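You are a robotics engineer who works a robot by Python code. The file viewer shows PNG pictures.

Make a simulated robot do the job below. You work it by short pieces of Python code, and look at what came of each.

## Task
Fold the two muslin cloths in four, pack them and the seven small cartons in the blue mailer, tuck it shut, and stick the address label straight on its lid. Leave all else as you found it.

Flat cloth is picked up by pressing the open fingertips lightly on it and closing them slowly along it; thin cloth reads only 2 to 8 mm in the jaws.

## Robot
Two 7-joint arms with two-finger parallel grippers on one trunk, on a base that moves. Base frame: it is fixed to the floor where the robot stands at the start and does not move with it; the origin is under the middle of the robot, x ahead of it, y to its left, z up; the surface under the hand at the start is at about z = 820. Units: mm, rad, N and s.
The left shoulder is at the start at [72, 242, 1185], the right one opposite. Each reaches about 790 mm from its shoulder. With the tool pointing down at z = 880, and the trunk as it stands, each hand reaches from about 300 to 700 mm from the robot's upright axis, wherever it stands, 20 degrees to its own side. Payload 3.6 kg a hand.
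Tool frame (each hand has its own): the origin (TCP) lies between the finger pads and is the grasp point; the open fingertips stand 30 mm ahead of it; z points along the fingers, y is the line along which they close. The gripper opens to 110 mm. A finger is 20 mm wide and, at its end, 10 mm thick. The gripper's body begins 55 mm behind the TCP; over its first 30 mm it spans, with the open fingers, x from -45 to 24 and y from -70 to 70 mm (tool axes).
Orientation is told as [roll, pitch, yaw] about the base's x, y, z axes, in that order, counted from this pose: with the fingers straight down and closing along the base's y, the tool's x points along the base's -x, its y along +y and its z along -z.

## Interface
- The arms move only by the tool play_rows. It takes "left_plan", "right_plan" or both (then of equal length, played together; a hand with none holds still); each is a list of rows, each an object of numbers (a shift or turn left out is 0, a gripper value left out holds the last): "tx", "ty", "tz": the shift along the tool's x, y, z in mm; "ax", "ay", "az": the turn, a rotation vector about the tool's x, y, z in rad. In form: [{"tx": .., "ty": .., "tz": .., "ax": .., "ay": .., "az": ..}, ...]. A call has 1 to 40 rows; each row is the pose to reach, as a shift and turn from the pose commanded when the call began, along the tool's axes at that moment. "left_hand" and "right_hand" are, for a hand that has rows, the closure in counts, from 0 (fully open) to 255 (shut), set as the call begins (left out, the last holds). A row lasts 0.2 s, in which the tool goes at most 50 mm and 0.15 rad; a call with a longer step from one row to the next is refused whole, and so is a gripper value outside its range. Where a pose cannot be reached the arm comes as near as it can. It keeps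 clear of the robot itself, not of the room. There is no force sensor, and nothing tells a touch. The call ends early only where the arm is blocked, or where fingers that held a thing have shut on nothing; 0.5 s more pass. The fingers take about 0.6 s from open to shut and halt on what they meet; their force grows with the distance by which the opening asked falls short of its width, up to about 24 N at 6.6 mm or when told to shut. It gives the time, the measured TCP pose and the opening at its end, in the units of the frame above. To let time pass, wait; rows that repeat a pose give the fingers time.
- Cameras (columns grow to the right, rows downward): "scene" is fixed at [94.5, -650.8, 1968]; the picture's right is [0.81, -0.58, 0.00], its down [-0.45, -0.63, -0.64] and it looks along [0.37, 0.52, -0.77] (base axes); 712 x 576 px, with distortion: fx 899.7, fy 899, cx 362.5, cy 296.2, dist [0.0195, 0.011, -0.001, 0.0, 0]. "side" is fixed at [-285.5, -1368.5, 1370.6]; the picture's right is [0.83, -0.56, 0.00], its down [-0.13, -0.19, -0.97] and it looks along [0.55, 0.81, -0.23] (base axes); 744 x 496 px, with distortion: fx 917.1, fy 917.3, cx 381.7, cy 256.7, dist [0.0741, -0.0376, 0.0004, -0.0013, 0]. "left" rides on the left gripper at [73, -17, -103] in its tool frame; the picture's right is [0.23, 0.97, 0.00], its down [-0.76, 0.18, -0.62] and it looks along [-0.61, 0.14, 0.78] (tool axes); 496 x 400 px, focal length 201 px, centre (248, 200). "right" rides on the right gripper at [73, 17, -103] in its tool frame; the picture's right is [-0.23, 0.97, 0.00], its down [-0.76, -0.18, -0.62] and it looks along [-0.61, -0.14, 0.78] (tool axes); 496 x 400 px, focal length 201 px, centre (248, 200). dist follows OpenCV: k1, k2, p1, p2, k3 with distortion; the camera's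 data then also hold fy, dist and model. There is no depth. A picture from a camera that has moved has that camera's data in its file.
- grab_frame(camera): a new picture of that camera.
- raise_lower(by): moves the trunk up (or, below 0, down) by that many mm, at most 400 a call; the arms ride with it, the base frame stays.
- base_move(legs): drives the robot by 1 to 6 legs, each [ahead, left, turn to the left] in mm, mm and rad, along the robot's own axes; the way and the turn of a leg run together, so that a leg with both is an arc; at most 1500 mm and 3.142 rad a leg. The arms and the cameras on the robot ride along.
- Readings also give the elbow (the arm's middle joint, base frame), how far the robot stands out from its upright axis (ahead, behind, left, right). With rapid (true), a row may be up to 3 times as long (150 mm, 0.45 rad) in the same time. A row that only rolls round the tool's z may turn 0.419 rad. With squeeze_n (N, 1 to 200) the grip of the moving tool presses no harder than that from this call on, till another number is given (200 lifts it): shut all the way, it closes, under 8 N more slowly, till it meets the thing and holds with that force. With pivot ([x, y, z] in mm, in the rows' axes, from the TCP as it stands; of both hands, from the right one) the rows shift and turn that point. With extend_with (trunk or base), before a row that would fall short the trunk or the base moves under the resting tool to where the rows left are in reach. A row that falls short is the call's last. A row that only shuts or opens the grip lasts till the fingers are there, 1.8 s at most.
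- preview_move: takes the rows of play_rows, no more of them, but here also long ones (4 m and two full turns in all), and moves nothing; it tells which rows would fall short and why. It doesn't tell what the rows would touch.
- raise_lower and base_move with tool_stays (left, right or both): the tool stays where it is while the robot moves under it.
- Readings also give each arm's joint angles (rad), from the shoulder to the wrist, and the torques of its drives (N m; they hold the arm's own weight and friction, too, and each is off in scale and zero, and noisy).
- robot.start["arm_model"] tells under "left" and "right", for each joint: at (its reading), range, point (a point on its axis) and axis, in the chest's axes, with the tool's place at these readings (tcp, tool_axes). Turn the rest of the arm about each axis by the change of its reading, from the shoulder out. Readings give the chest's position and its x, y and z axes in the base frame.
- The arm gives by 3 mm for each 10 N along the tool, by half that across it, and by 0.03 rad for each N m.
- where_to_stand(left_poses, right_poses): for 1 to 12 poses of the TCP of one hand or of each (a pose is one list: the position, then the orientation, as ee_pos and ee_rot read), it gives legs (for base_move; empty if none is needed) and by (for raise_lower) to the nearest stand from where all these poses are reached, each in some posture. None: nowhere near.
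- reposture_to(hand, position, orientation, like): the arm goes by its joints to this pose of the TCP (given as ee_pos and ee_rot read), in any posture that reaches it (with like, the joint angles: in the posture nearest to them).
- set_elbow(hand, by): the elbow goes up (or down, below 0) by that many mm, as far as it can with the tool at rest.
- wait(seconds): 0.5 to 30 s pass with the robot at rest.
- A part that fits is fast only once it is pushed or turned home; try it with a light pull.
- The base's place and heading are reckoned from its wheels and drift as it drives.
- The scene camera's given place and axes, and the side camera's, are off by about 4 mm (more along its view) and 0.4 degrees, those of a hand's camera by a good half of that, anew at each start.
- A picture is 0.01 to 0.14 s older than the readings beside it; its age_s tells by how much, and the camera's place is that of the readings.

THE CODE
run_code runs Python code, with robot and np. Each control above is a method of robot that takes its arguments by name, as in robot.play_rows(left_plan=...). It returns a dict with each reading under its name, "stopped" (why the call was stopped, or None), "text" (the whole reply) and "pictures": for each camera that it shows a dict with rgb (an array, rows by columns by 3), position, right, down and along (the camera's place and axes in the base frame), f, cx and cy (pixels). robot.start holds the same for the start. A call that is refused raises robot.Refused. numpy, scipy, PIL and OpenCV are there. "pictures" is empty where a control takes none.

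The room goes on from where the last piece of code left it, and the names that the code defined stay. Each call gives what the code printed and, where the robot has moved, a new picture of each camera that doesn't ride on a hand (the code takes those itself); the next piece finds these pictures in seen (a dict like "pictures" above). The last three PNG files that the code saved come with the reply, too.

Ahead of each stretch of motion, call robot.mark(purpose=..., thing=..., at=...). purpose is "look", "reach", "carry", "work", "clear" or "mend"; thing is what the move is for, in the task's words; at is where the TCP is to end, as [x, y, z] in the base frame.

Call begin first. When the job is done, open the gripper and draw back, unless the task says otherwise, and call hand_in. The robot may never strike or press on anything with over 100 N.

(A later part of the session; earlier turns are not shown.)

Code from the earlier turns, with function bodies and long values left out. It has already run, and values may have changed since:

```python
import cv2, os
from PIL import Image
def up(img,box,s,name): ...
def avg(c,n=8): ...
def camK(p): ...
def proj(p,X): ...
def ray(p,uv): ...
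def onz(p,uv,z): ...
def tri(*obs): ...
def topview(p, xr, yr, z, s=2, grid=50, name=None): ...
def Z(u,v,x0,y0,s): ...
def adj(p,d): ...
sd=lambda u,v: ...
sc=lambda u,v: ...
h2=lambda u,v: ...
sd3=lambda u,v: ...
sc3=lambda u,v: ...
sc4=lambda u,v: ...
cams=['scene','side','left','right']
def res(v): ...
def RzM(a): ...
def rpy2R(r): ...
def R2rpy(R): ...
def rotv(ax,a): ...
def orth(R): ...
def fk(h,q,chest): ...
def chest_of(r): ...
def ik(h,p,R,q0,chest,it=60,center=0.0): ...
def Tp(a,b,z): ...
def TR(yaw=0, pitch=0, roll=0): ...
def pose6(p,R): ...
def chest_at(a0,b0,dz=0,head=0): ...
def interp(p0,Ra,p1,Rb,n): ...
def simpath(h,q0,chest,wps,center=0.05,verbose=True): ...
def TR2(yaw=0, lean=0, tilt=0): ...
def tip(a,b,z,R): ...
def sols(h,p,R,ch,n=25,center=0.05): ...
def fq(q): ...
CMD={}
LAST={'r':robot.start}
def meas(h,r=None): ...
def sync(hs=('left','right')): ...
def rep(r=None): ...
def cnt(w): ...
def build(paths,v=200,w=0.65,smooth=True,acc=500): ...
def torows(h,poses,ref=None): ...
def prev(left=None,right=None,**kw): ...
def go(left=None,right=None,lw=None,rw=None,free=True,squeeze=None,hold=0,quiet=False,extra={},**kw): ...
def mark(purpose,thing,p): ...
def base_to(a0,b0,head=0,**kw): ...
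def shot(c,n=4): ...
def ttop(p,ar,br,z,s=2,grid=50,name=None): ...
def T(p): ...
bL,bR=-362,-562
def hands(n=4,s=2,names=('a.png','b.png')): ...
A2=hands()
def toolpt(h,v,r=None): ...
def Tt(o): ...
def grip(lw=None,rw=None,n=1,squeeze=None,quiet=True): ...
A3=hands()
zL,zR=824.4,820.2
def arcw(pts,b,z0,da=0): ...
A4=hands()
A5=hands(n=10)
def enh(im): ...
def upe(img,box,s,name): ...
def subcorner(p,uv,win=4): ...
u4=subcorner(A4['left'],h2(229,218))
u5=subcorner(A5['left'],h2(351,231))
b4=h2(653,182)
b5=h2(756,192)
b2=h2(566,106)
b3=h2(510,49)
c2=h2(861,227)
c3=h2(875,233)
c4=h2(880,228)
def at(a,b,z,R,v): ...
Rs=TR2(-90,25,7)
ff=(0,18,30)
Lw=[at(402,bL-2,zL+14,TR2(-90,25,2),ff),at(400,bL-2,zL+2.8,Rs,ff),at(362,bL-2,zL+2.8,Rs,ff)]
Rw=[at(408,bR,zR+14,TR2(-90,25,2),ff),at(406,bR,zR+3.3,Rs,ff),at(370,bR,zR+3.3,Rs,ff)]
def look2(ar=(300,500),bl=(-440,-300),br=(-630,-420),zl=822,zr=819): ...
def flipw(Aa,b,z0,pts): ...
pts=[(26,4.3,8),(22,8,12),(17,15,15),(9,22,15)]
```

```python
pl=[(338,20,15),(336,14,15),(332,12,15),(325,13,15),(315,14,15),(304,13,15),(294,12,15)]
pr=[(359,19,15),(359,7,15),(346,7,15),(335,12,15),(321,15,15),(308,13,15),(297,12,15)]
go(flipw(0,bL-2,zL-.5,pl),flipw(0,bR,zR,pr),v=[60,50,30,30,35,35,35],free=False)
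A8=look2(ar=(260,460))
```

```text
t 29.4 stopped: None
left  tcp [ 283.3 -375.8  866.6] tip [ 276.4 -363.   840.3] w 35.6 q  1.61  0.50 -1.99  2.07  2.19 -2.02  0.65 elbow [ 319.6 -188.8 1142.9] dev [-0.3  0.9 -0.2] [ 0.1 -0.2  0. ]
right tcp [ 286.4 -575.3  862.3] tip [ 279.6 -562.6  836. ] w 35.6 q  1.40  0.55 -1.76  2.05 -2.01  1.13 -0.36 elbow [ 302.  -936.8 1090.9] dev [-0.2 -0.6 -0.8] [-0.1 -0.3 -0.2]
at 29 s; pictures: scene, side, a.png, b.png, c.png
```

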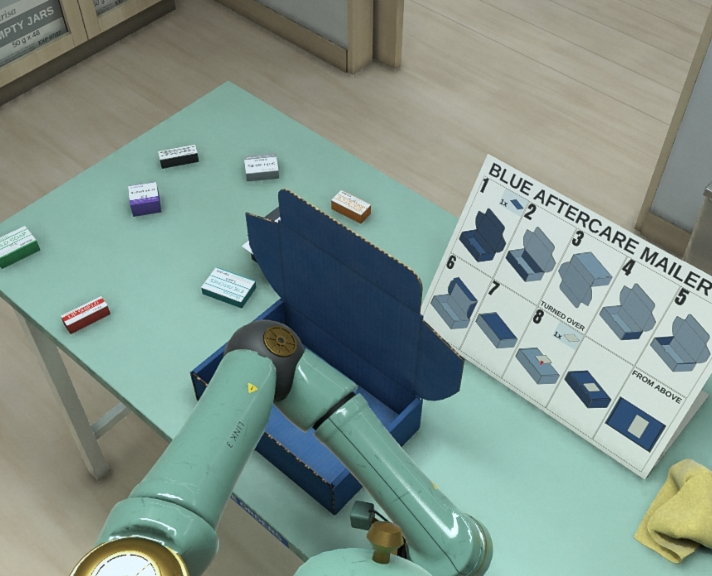

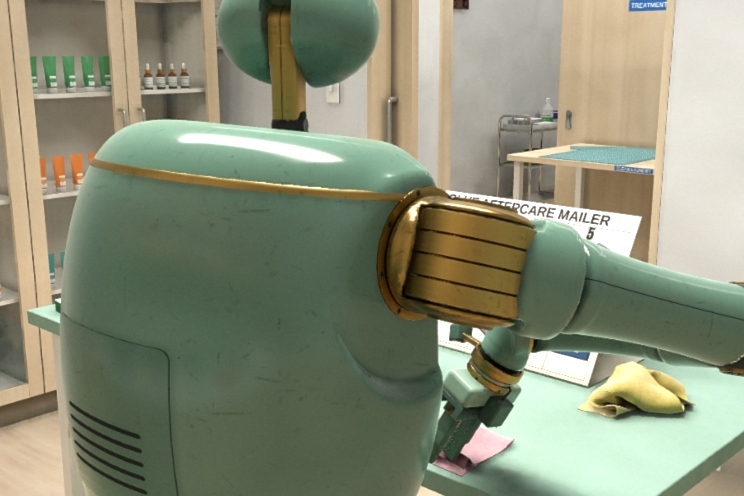

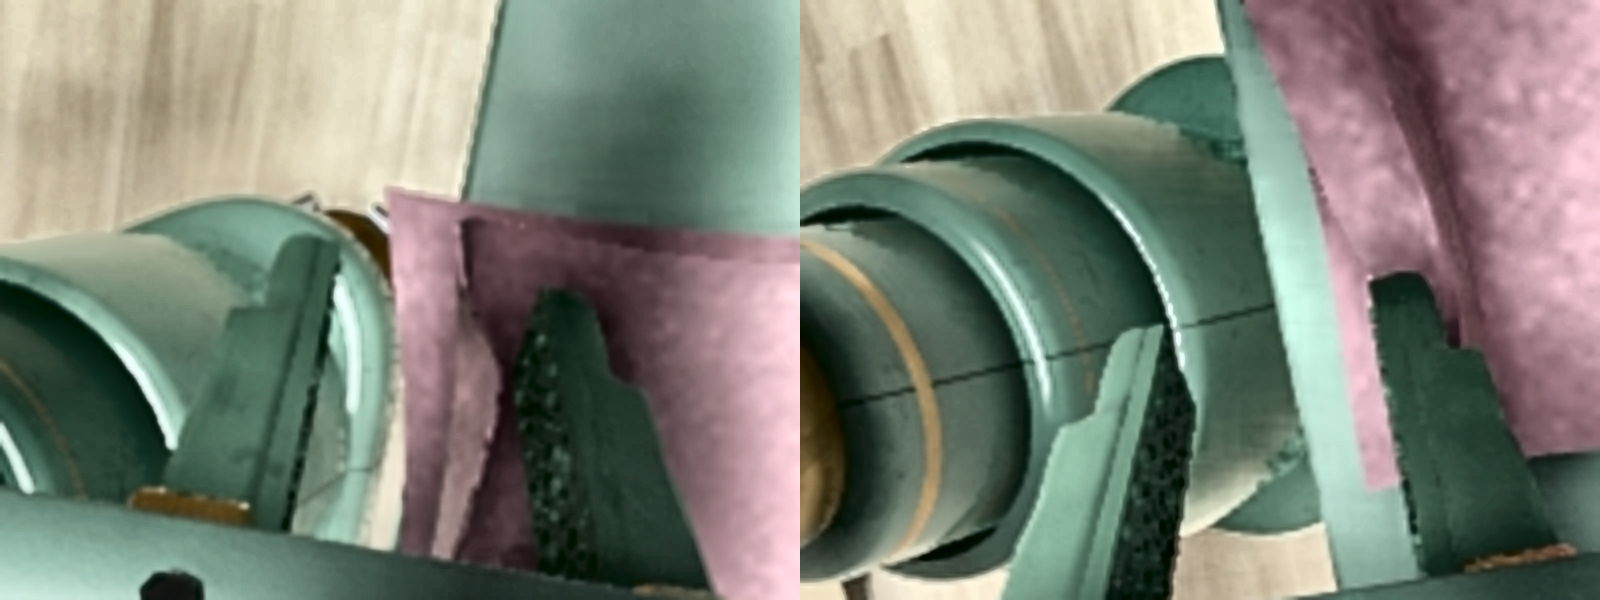

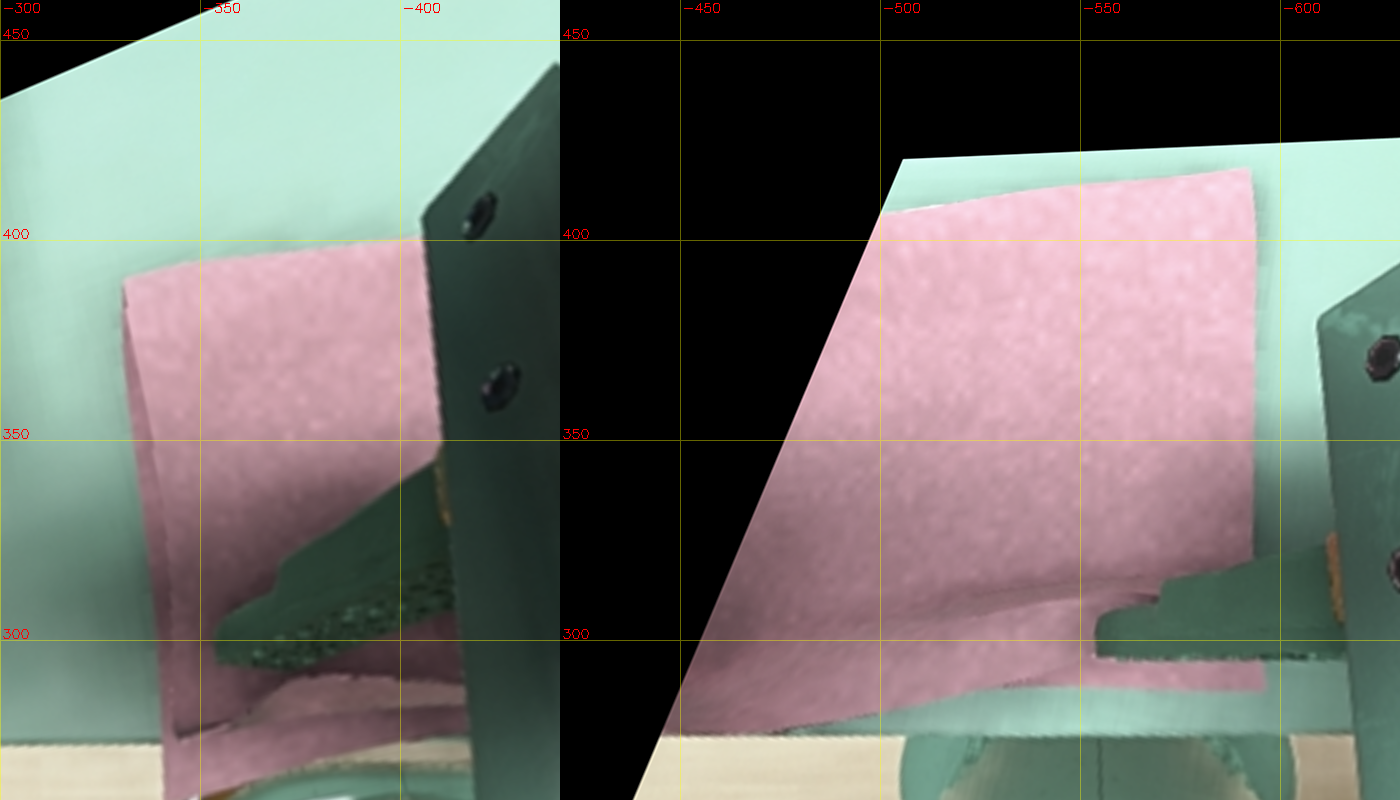

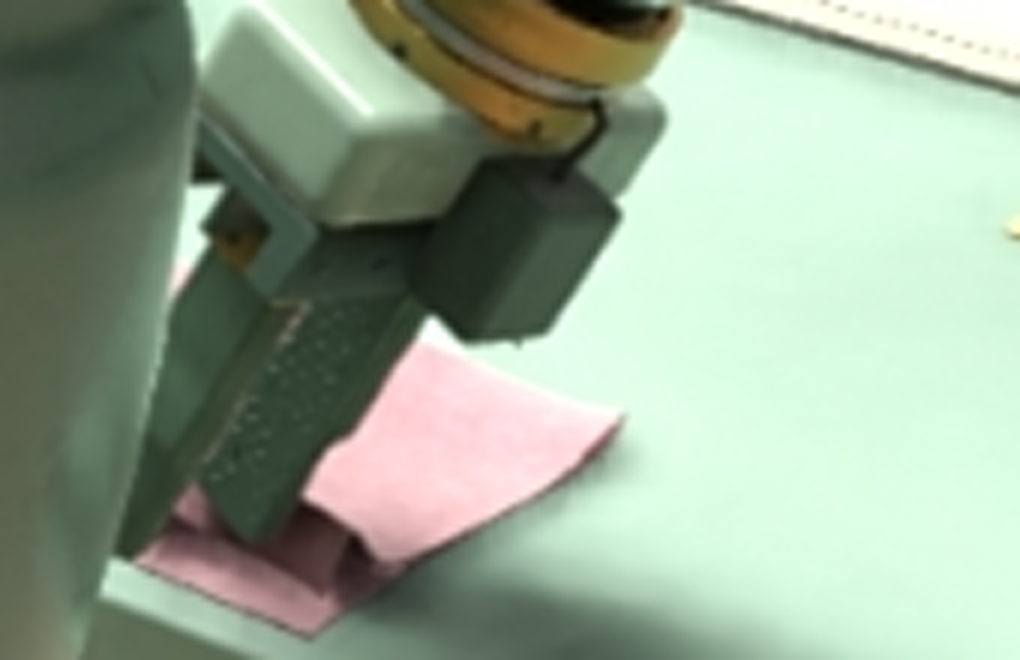

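```python
Rs=TR2(-90,25,4)
mark('mend','pink muslin cloth',tip(313,bL-2,zL+1,Rs)[0])
go([tip(282,bL-2,zL+42,TR2(-90,25,10))],[tip(290,bR,zR+36,TR2(-90,25,10))],v=100,free=False,quiet=True)
go([tip(312,bL-2,zL+40,Rs),tip(316,bL-2,zL+14,Rs),tip(316,bL-2,zL+1.5,Rs)],[tip(335,bR,zR+32,Rs),tip(339,bR,zR+14,Rs),tip(339,bR,zR+2,Rs)],lw=14,rw=14,v=[80,80,35],free=False)
A9=look2(ar=(250,450))
```

```text
t 32.0 stopped: None
left  tcp [ 317.8 -375.9  853.9] tip [ 315.8 -363.1  826.8] w 13.6 q  1.59  0.50 -1.99  2.04  1.99 -2.02  0.70 elbow [ 318.2 -190.6 1136.8] dev [-0.1  0.8  0.9] [0.3 0.  0.1]
right tcp [ 341.5 -575.   850.8] tip [ 339.7 -562.2  823.7] w 13.6 q  1.41  0.53 -1.77  1.95 -2.13  1.08 -0.41 elbow [ 305.  -932.6 1095.1] dev [ 0.6 -0.3  1.5] [ 0.3 -0.2  0. ]
at 32 s; pictures: scene, side, a.png, b.png, c.png
```

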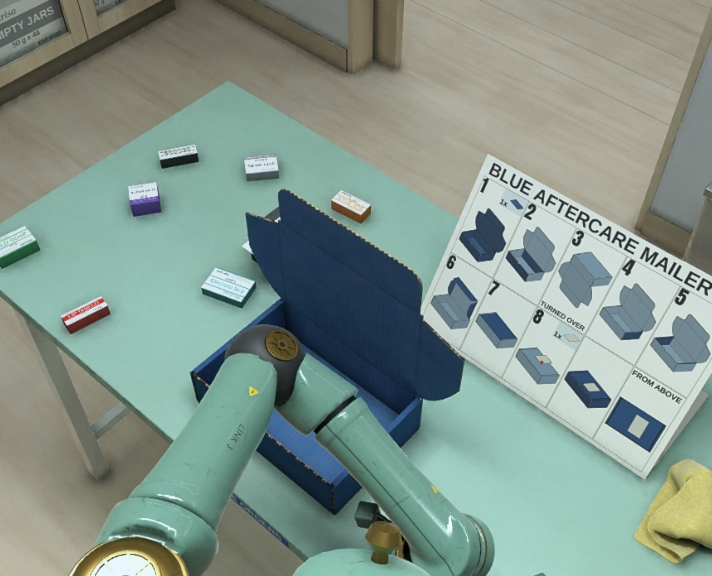

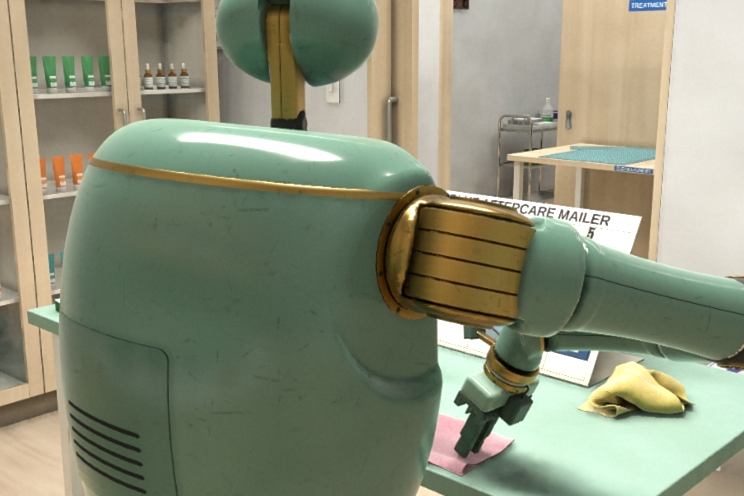

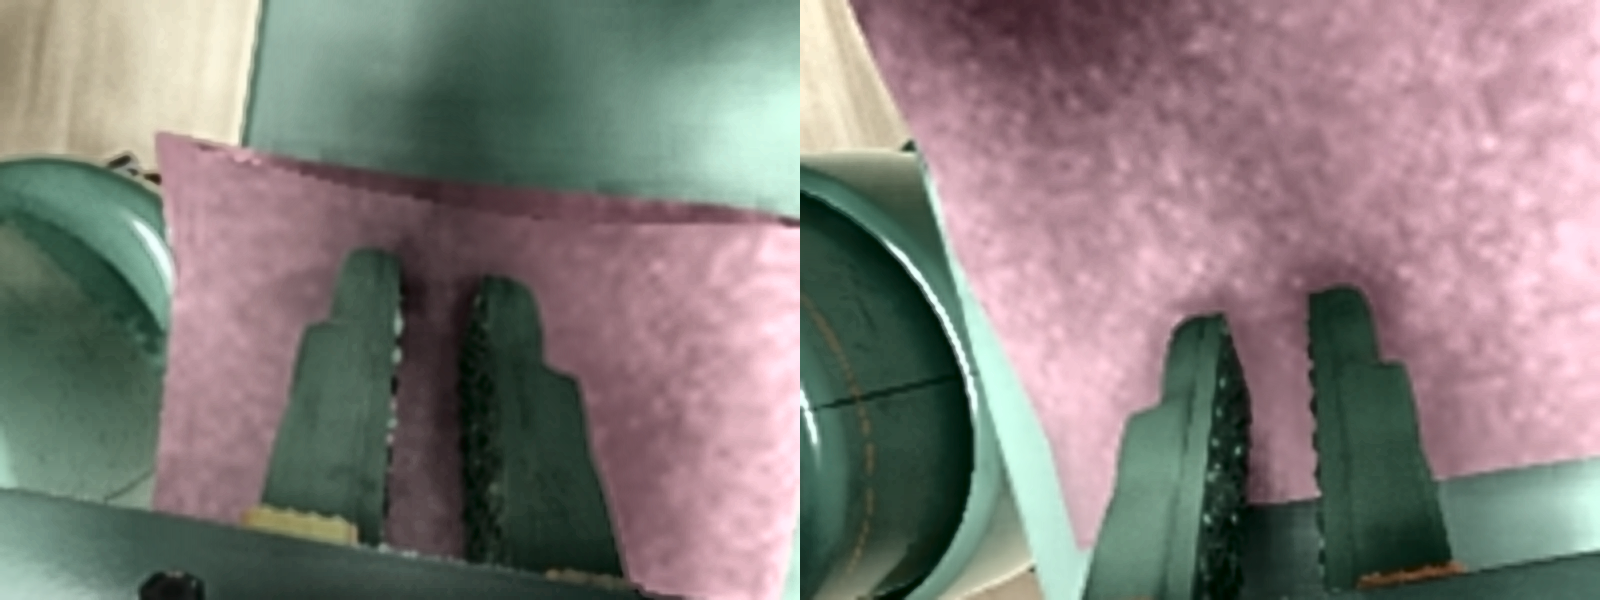

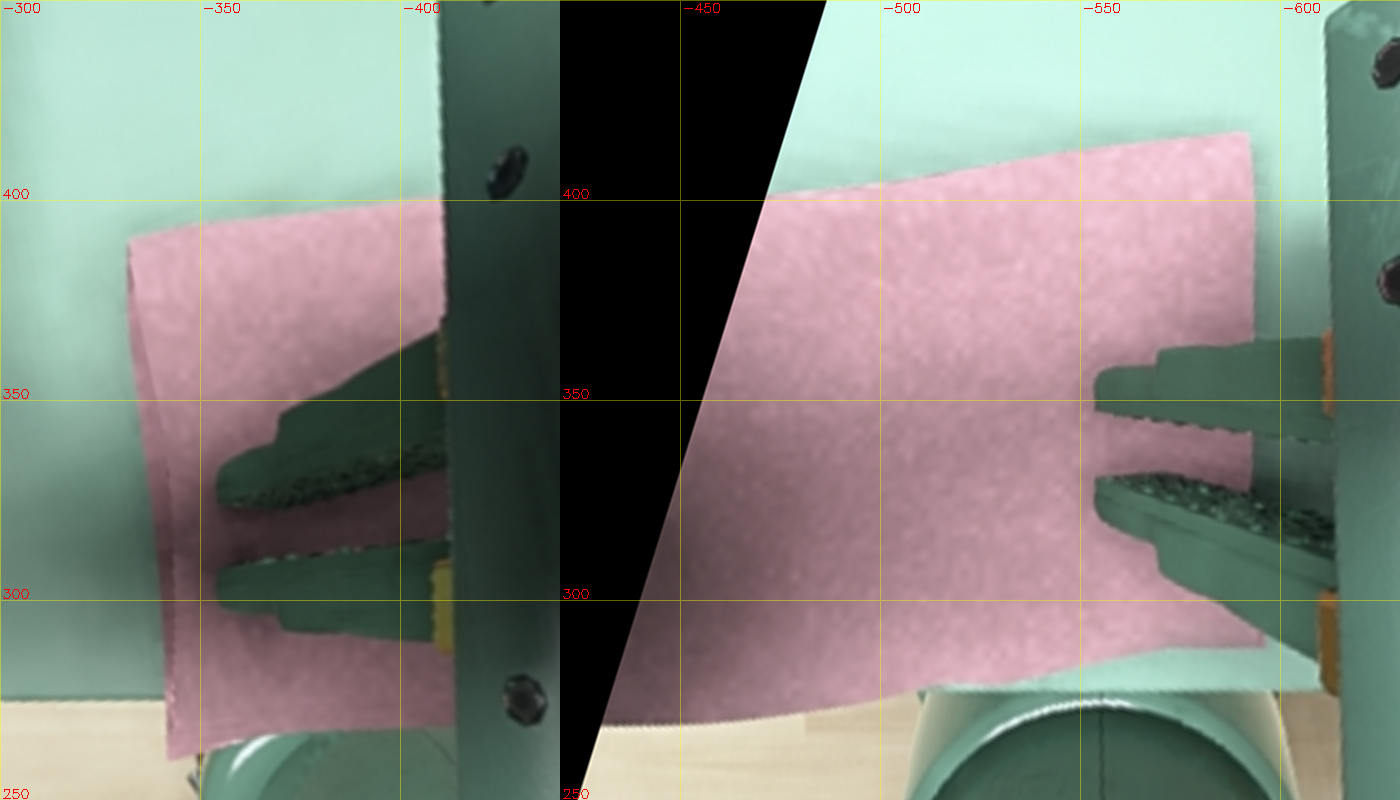

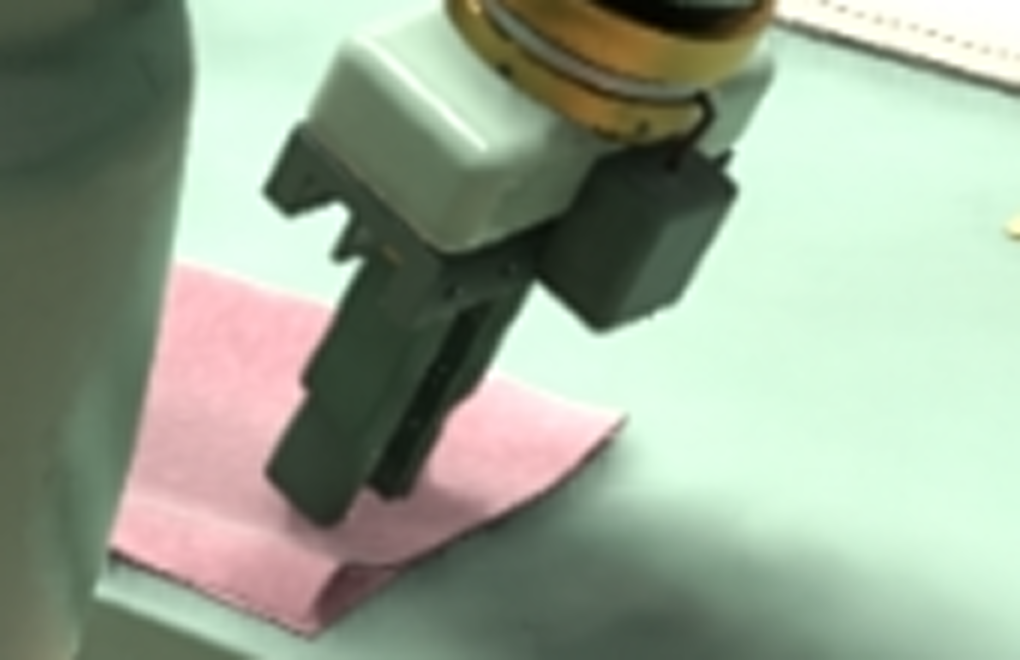

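```python
Lw=[tip(318,-366,865,TR2(-88,24,3)),tip(335,-430,920,TR2(-45,12,0)),tip(338,-462,915,TR2(6,0,0))]
Rw=[tip(342,-566,865,TR2(-88,24,3)),tip(430,-660,950,TR2(-60,12,0)),tip(560,-680,960,TR2(-30,0,-12))]
if prev(Lw,Rw):
    mark('reach','pink muslin cloth',tip(338,-462,825,TR2(6))[0])
    go(Lw[:1],Rw[:1],v=120,quiet=True)
    go(Lw[1:],Rw[1:],lw=70,rw=45,v=220,w=.7)
    B1={c:shot(c,8) for c in cams}
    ttop(B1['left'],(230,480),(-640,-290),823,s=3.5,name='a.png');
    up(B1['right']['rgb'],(60,0,440,260),3.5,'b.png');
```

```text
rows 16 | every row is in reach
t 36.9 stopped: None
left  tcp [ 338.  -462.6  945.4] tip [ 337.9 -462.3  915.4] w 70.2 q  1.89  0.50 -1.93  2.14  1.99 -1.51  2.15 elbow [ 320.7 -189.1 1223.9] dev [ 0.  -0.6  0.4] [ 0.5  0.2 -0. ]
right tcp [ 554.1 -680.2  990.9] tip [ 560.4 -680.2  961.6] w 44.7 q  1.94  0.40 -1.94  1.43 -1.92  1.43 -2.01 elbow [ 329.1 -894.9 1240. ] dev [ 0.3 -0.2  1.6] [ 0.  -0.2 -0. ]
at 37 s; pictures: scene, side, a.png, b.png
```

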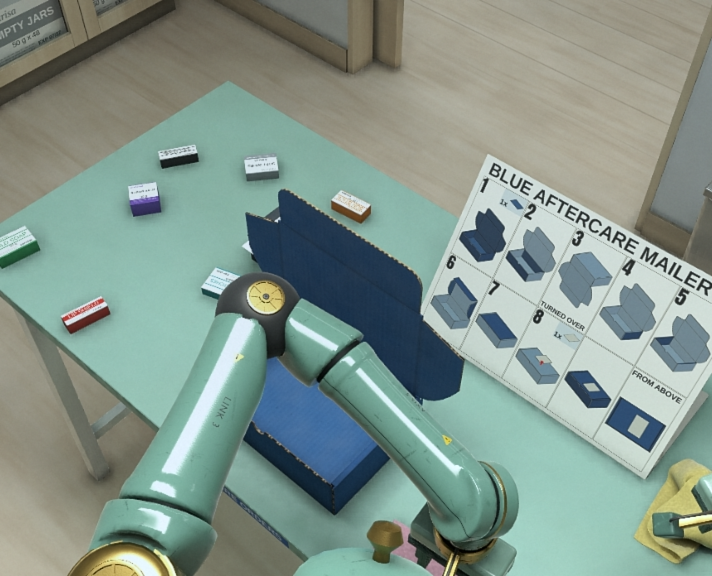

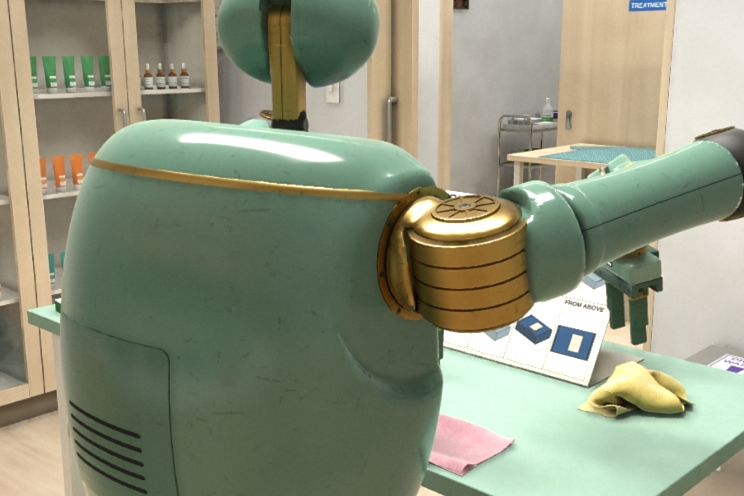

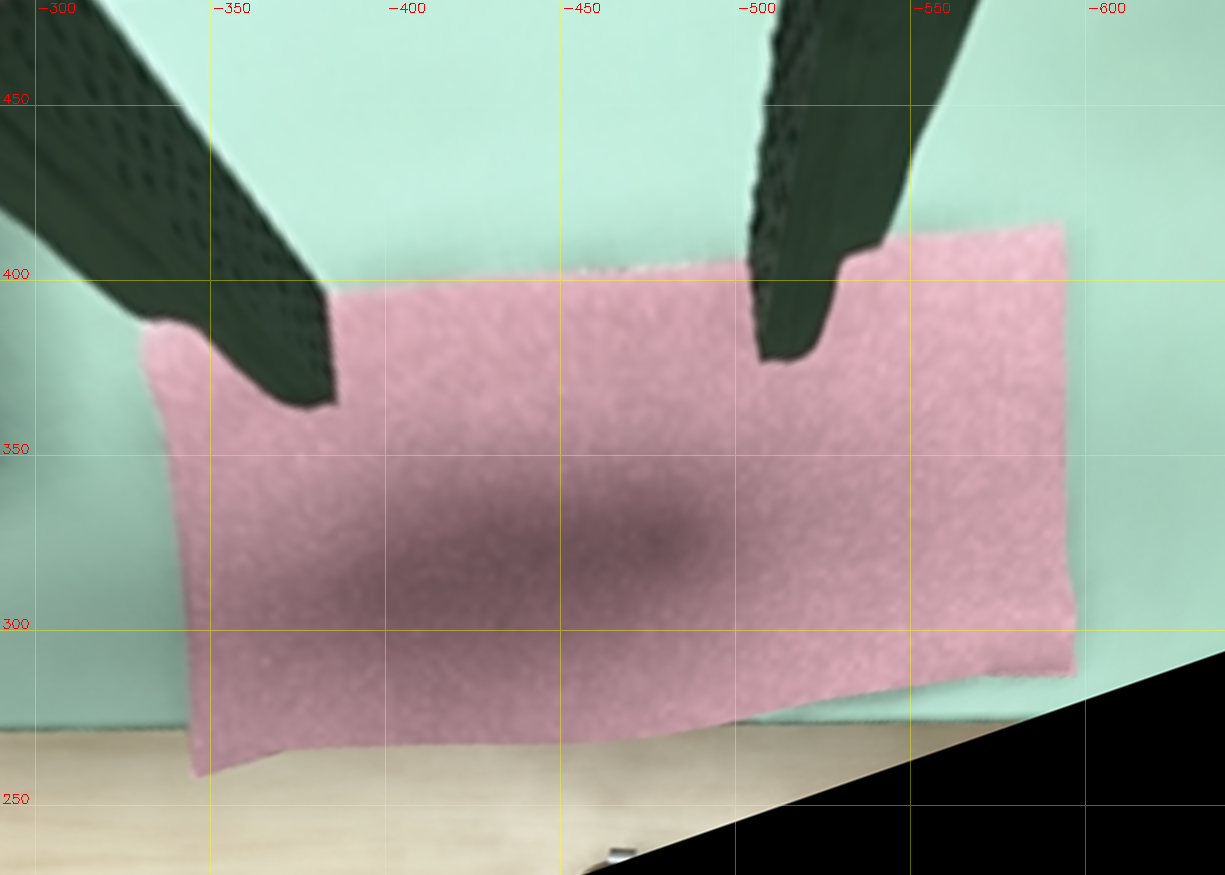

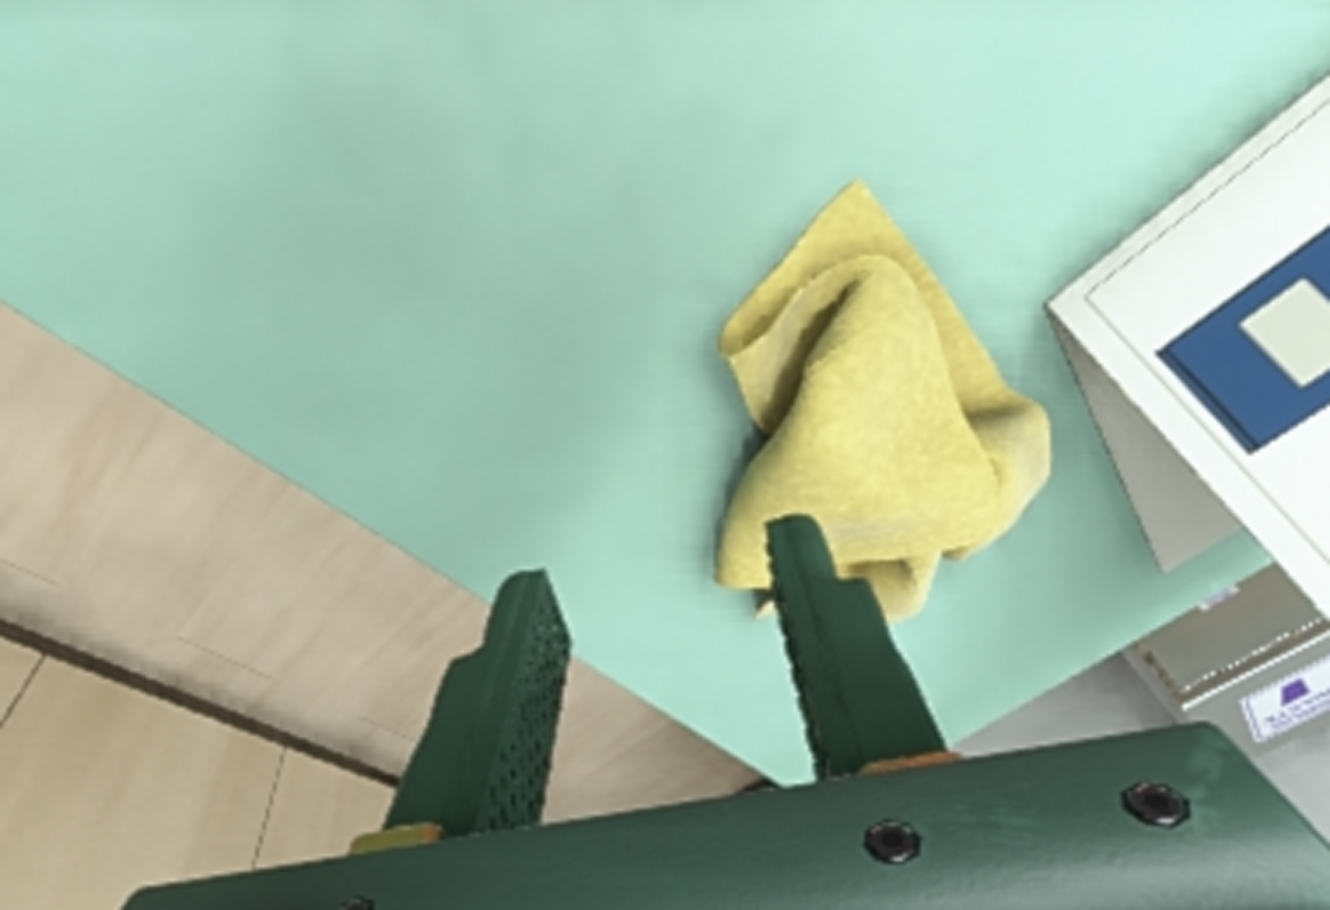

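```python
Rq=TR2(5)
go([tip(336,-467,845,Rq),tip(336,-467,820.5,Rq)],v=[160,40],free=False)
print(LAST['r']['left_joint torques'])
B2=shot('left'); ttop(B2,(230,480),(-640,-290),823,s=3.5,name='a.png');
```

```text
t 38.7 stopped: None
left  tcp [ 336.  -467.8  852.6] tip [ 336.1 -468.   822.6] w 70.2 q  1.66  0.46 -2.00  2.04  1.70 -1.40  2.13 elbow [ 326.3 -200.5 1157.1] dev [-0.  -0.8  2.1] [-0.4 -0.2  0.2]
right tcp [ 553.7 -680.3  991. ] tip [ 560.  -680.3  961.7] w 44.7 q  1.94  0.40 -1.94  1.43 -1.92  1.43 -2.01 elbow [ 329.1 -894.9 1240. ] dev [-0.4 -0.1  0.1] [-0.  0.  0.]
[10.7, -0.11, 3.59, 0.09, 0.12, -0.03, 0.07]
at 39 s; pictures: scene, side, a.png
```

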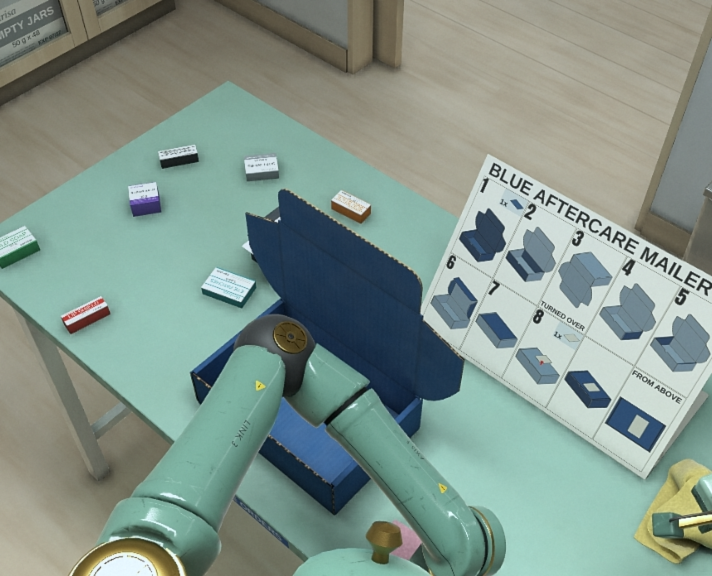

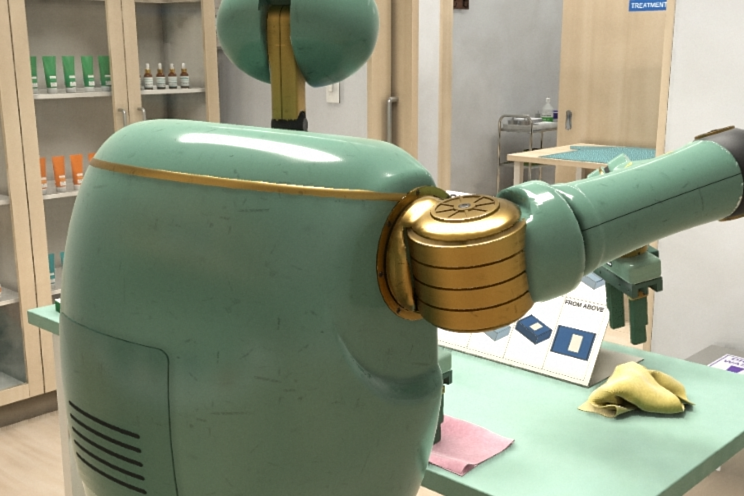

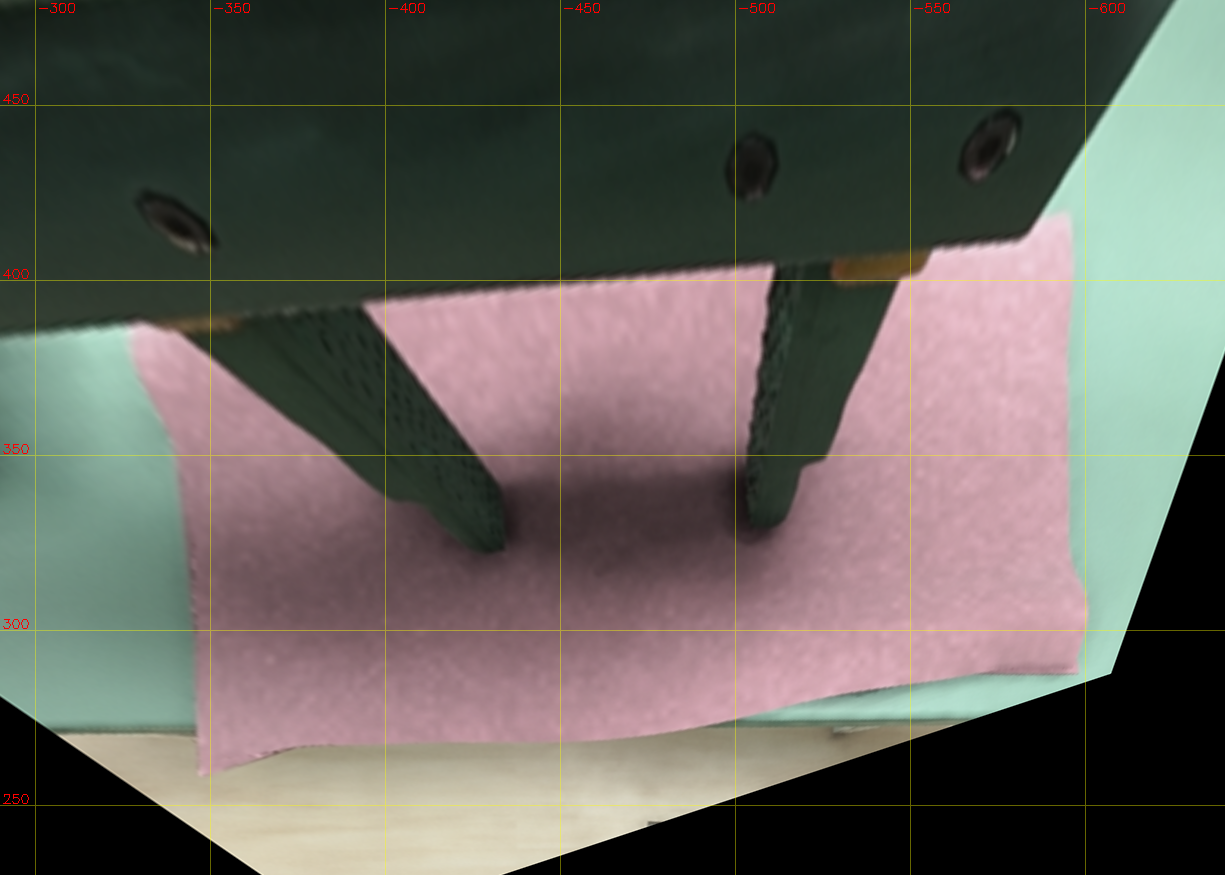

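```python
mark('work','pink muslin cloth',CMD['left'][0])
for w in [57,43,29]: grip(lw=w)
B2=shot('left'); up(B2['rgb'],(60,0,440,260),3.5,'a.png');
```

```text
t 39.5 w 56.1 44.7 None
t 40.3 w 41.8 44.7 None
t 41.1 w 27.7 44.7 None
at 41 s; pictures: scene, side, a.png
```

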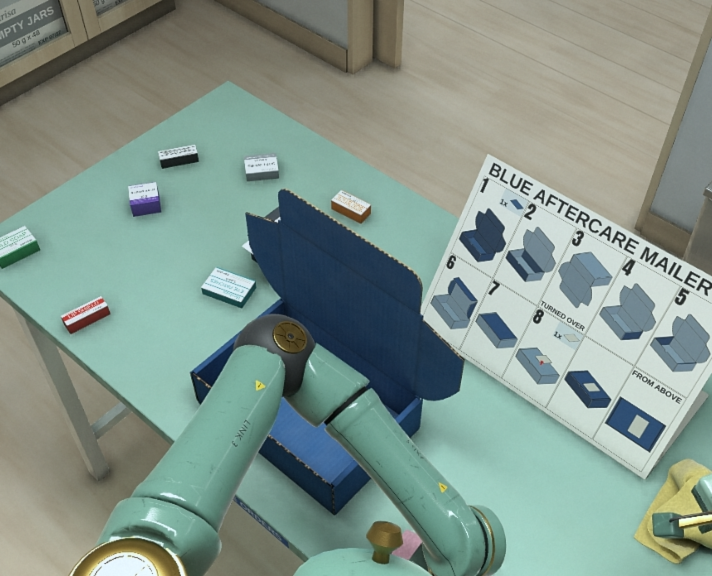

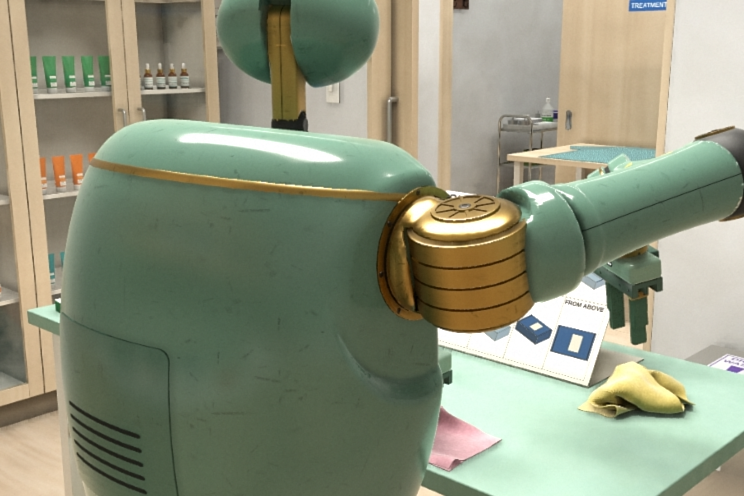

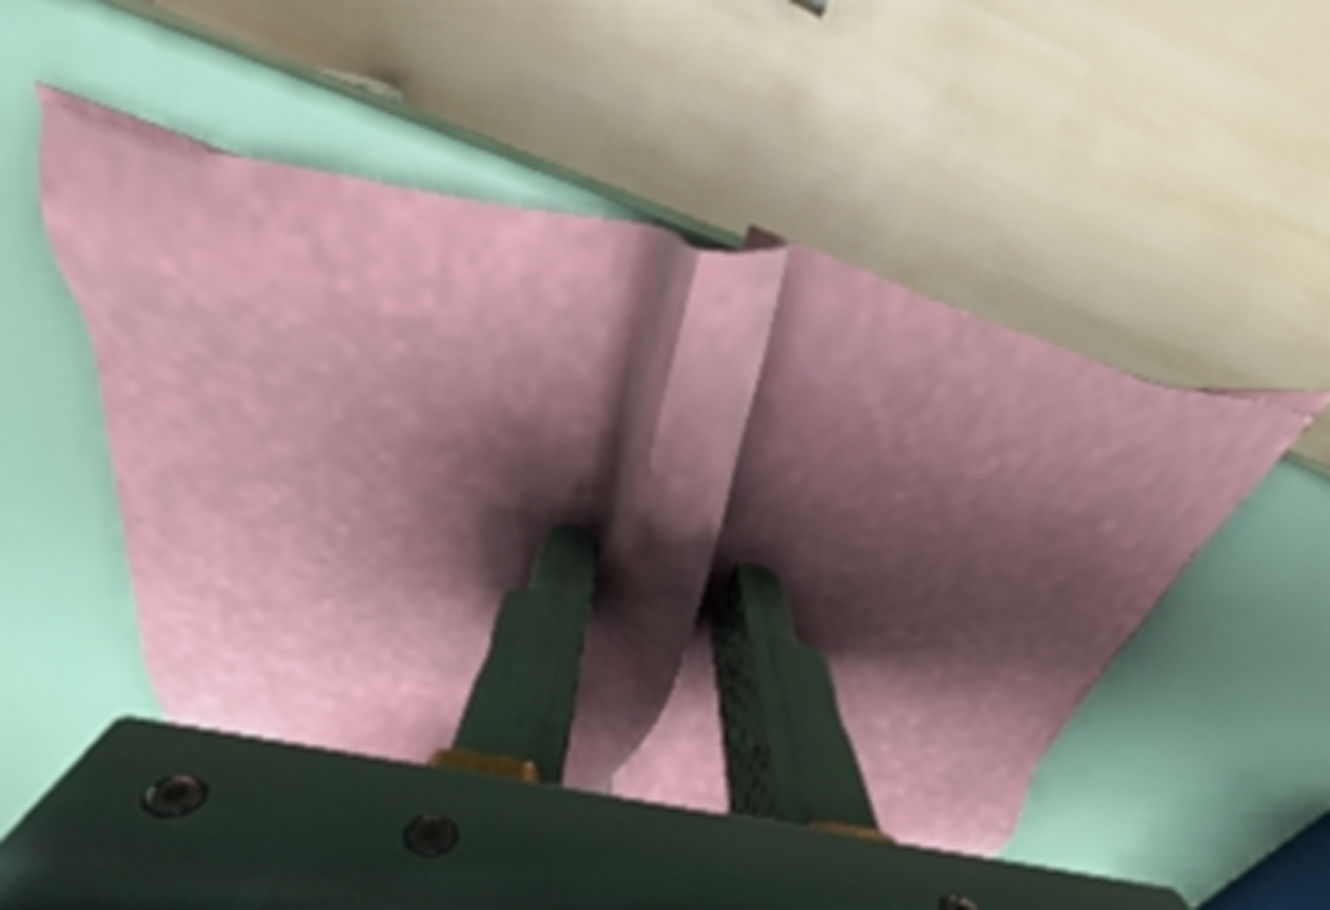

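```python
grip(lw=16); grip(lw=0)
mark('work','pink muslin cloth',tip(400,-400,1005,TR2(0))[0])
go([tip(338,-467,880,Rq),tip(360,-455,960,TR2(3)),tip(400,-400,1008,TR2(0))],v=[90,140,160])
B3={c:shot(c,6) for c in cams}
up(B3['left']['rgb'],(60,0,440,260),3,'a.png');up(B3['scene']['rgb'],(300,300,600,576),3,'b.png');up(B3['side']['rgb'],(400,250,600,480),4,'c.png');
```

```text
t 41.9 w 15.6 44.7 None
t 42.9 w 3.3 44.7 None
t 45.7 stopped: None
left  tcp [ 399.9 -399.6 1037.1] tip [ 399.9 -399.9 1007.1] w 3.1 q  2.05  0.70 -1.83  2.00  2.31 -1.71  1.77 elbow [ 280.7 -135.7 1262. ] dev [-0.1  0.4 -0.9] [-0.5 -0.1  0. ]
right tcp [ 553.8 -680.1  990.4] tip [ 560.1 -680.1  961.1] w 44.7 q  1.94  0.40 -1.94  1.43 -1.92  1.43 -2.01 elbow [ 329.  -895.  1238.8] dev [-0.3  0.1 -0.5] [ 0.1  0.1 -0. ]
at 47 s; pictures: scene, side, a.png, b.png, c.png
```

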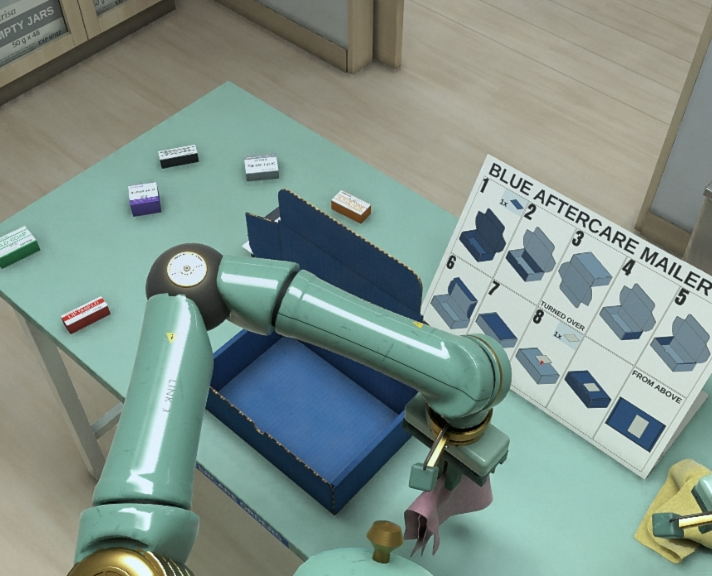

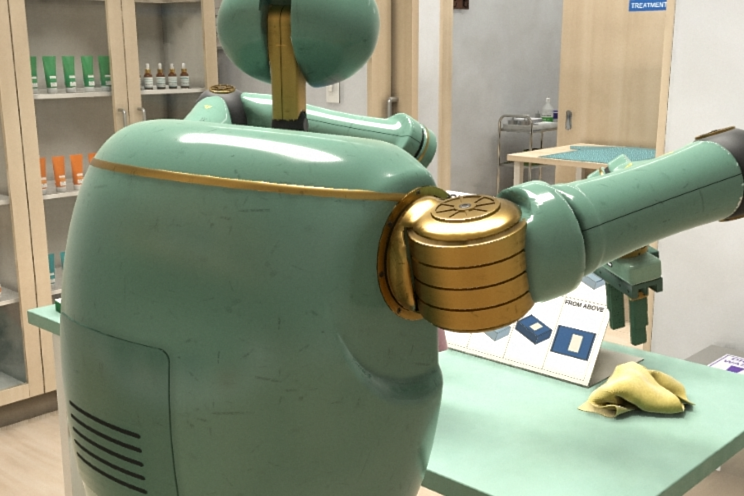

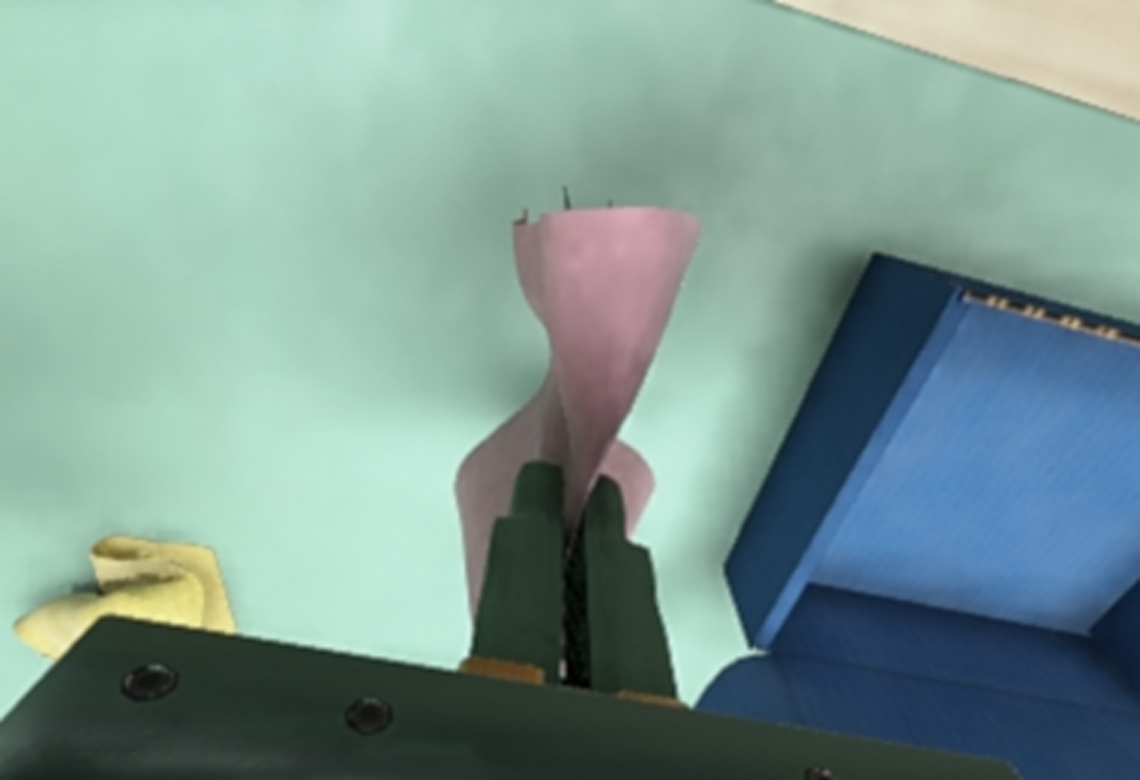

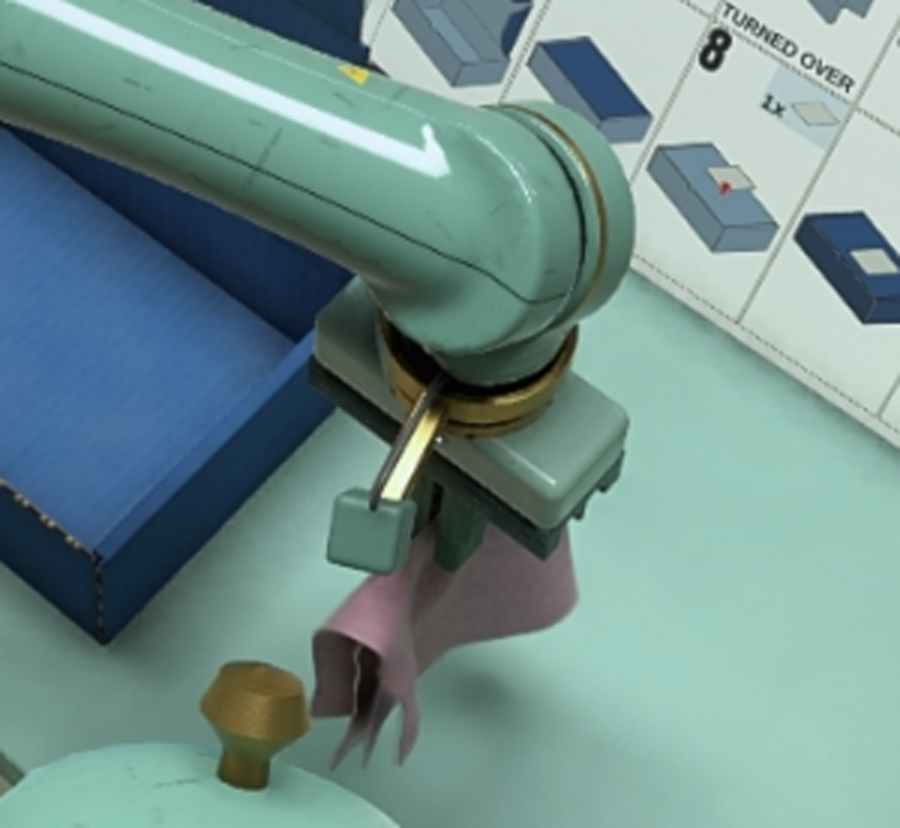

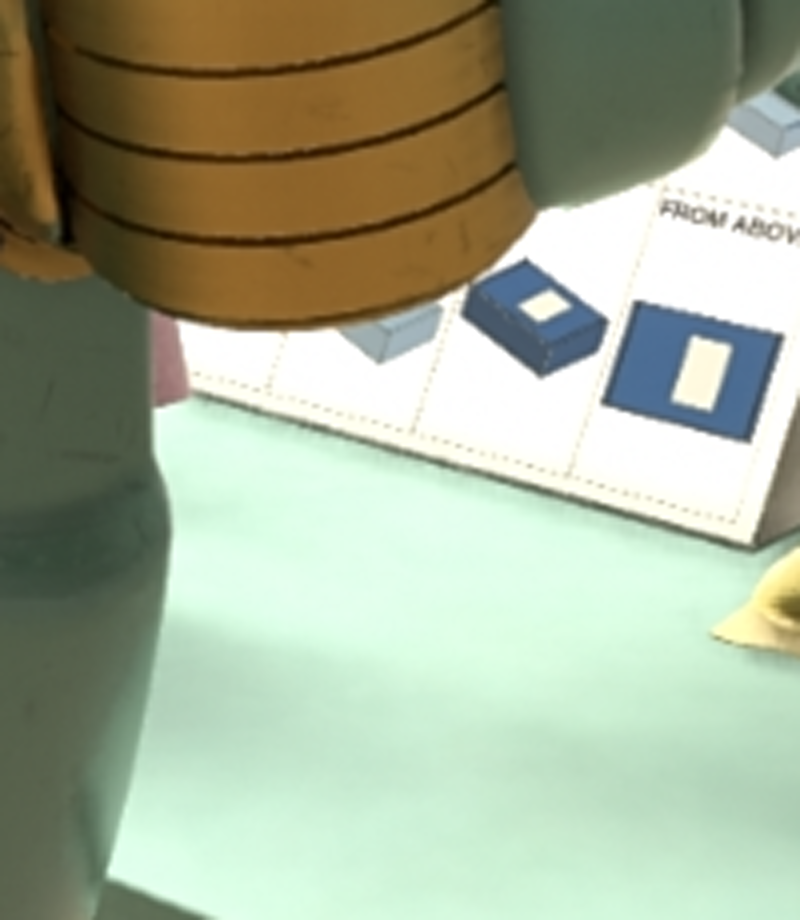

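```python
Lw=[tip(438,-310,985,TR2(0)),tip(444,-235,940,TR2(0,-8)),tip(445,-195,890,TR2(0,-18)),tip(445,-165,858,TR2(0,-25)),tip(445,-142,846,TR2(0,-28))]
if prev(Lw):
    mark('carry','pink muslin cloth',Lw[-1][0])
    go(Lw,v=[150,120,90,70,50])
    B4={c:shot(c,6) for c in ['left','scene']}
    up(B4['left']['rgb'],(60,0,440,260),3,'a.png');up(B4['scene']['rgb'],(180,270,440,530),4,'b.png');ttop(B4['left'],(330,550),(-280,30),828,s=3.5,name='c.png');
```

```text
rows 10 | every row is in reach
t 51.1 stopped: None
left  tcp [ 443.8 -126.9  873.8] tip [ 444.  -140.9  847.3] w 3.1 q  1.45  1.20 -1.67  1.31  2.49 -1.41  0.33 elbow [ 172.2  -36.7 1145.2] dev [-1.2  1.   1.3] [ 0.2 -0.1  0.3]
right tcp [ 553.8 -680.1  990.5] tip [ 560.1 -680.1  961.2] w 44.7 q  1.94  0.40 -1.94  1.43 -1.92  1.43 -2.01 elbow [ 329.  -895.  1238.8] dev [-0.3  0.1 -0.4] [ 0.1  0.1 -0. ]
at 51 s; pictures: scene, side, a.png, b.png, c.png
```

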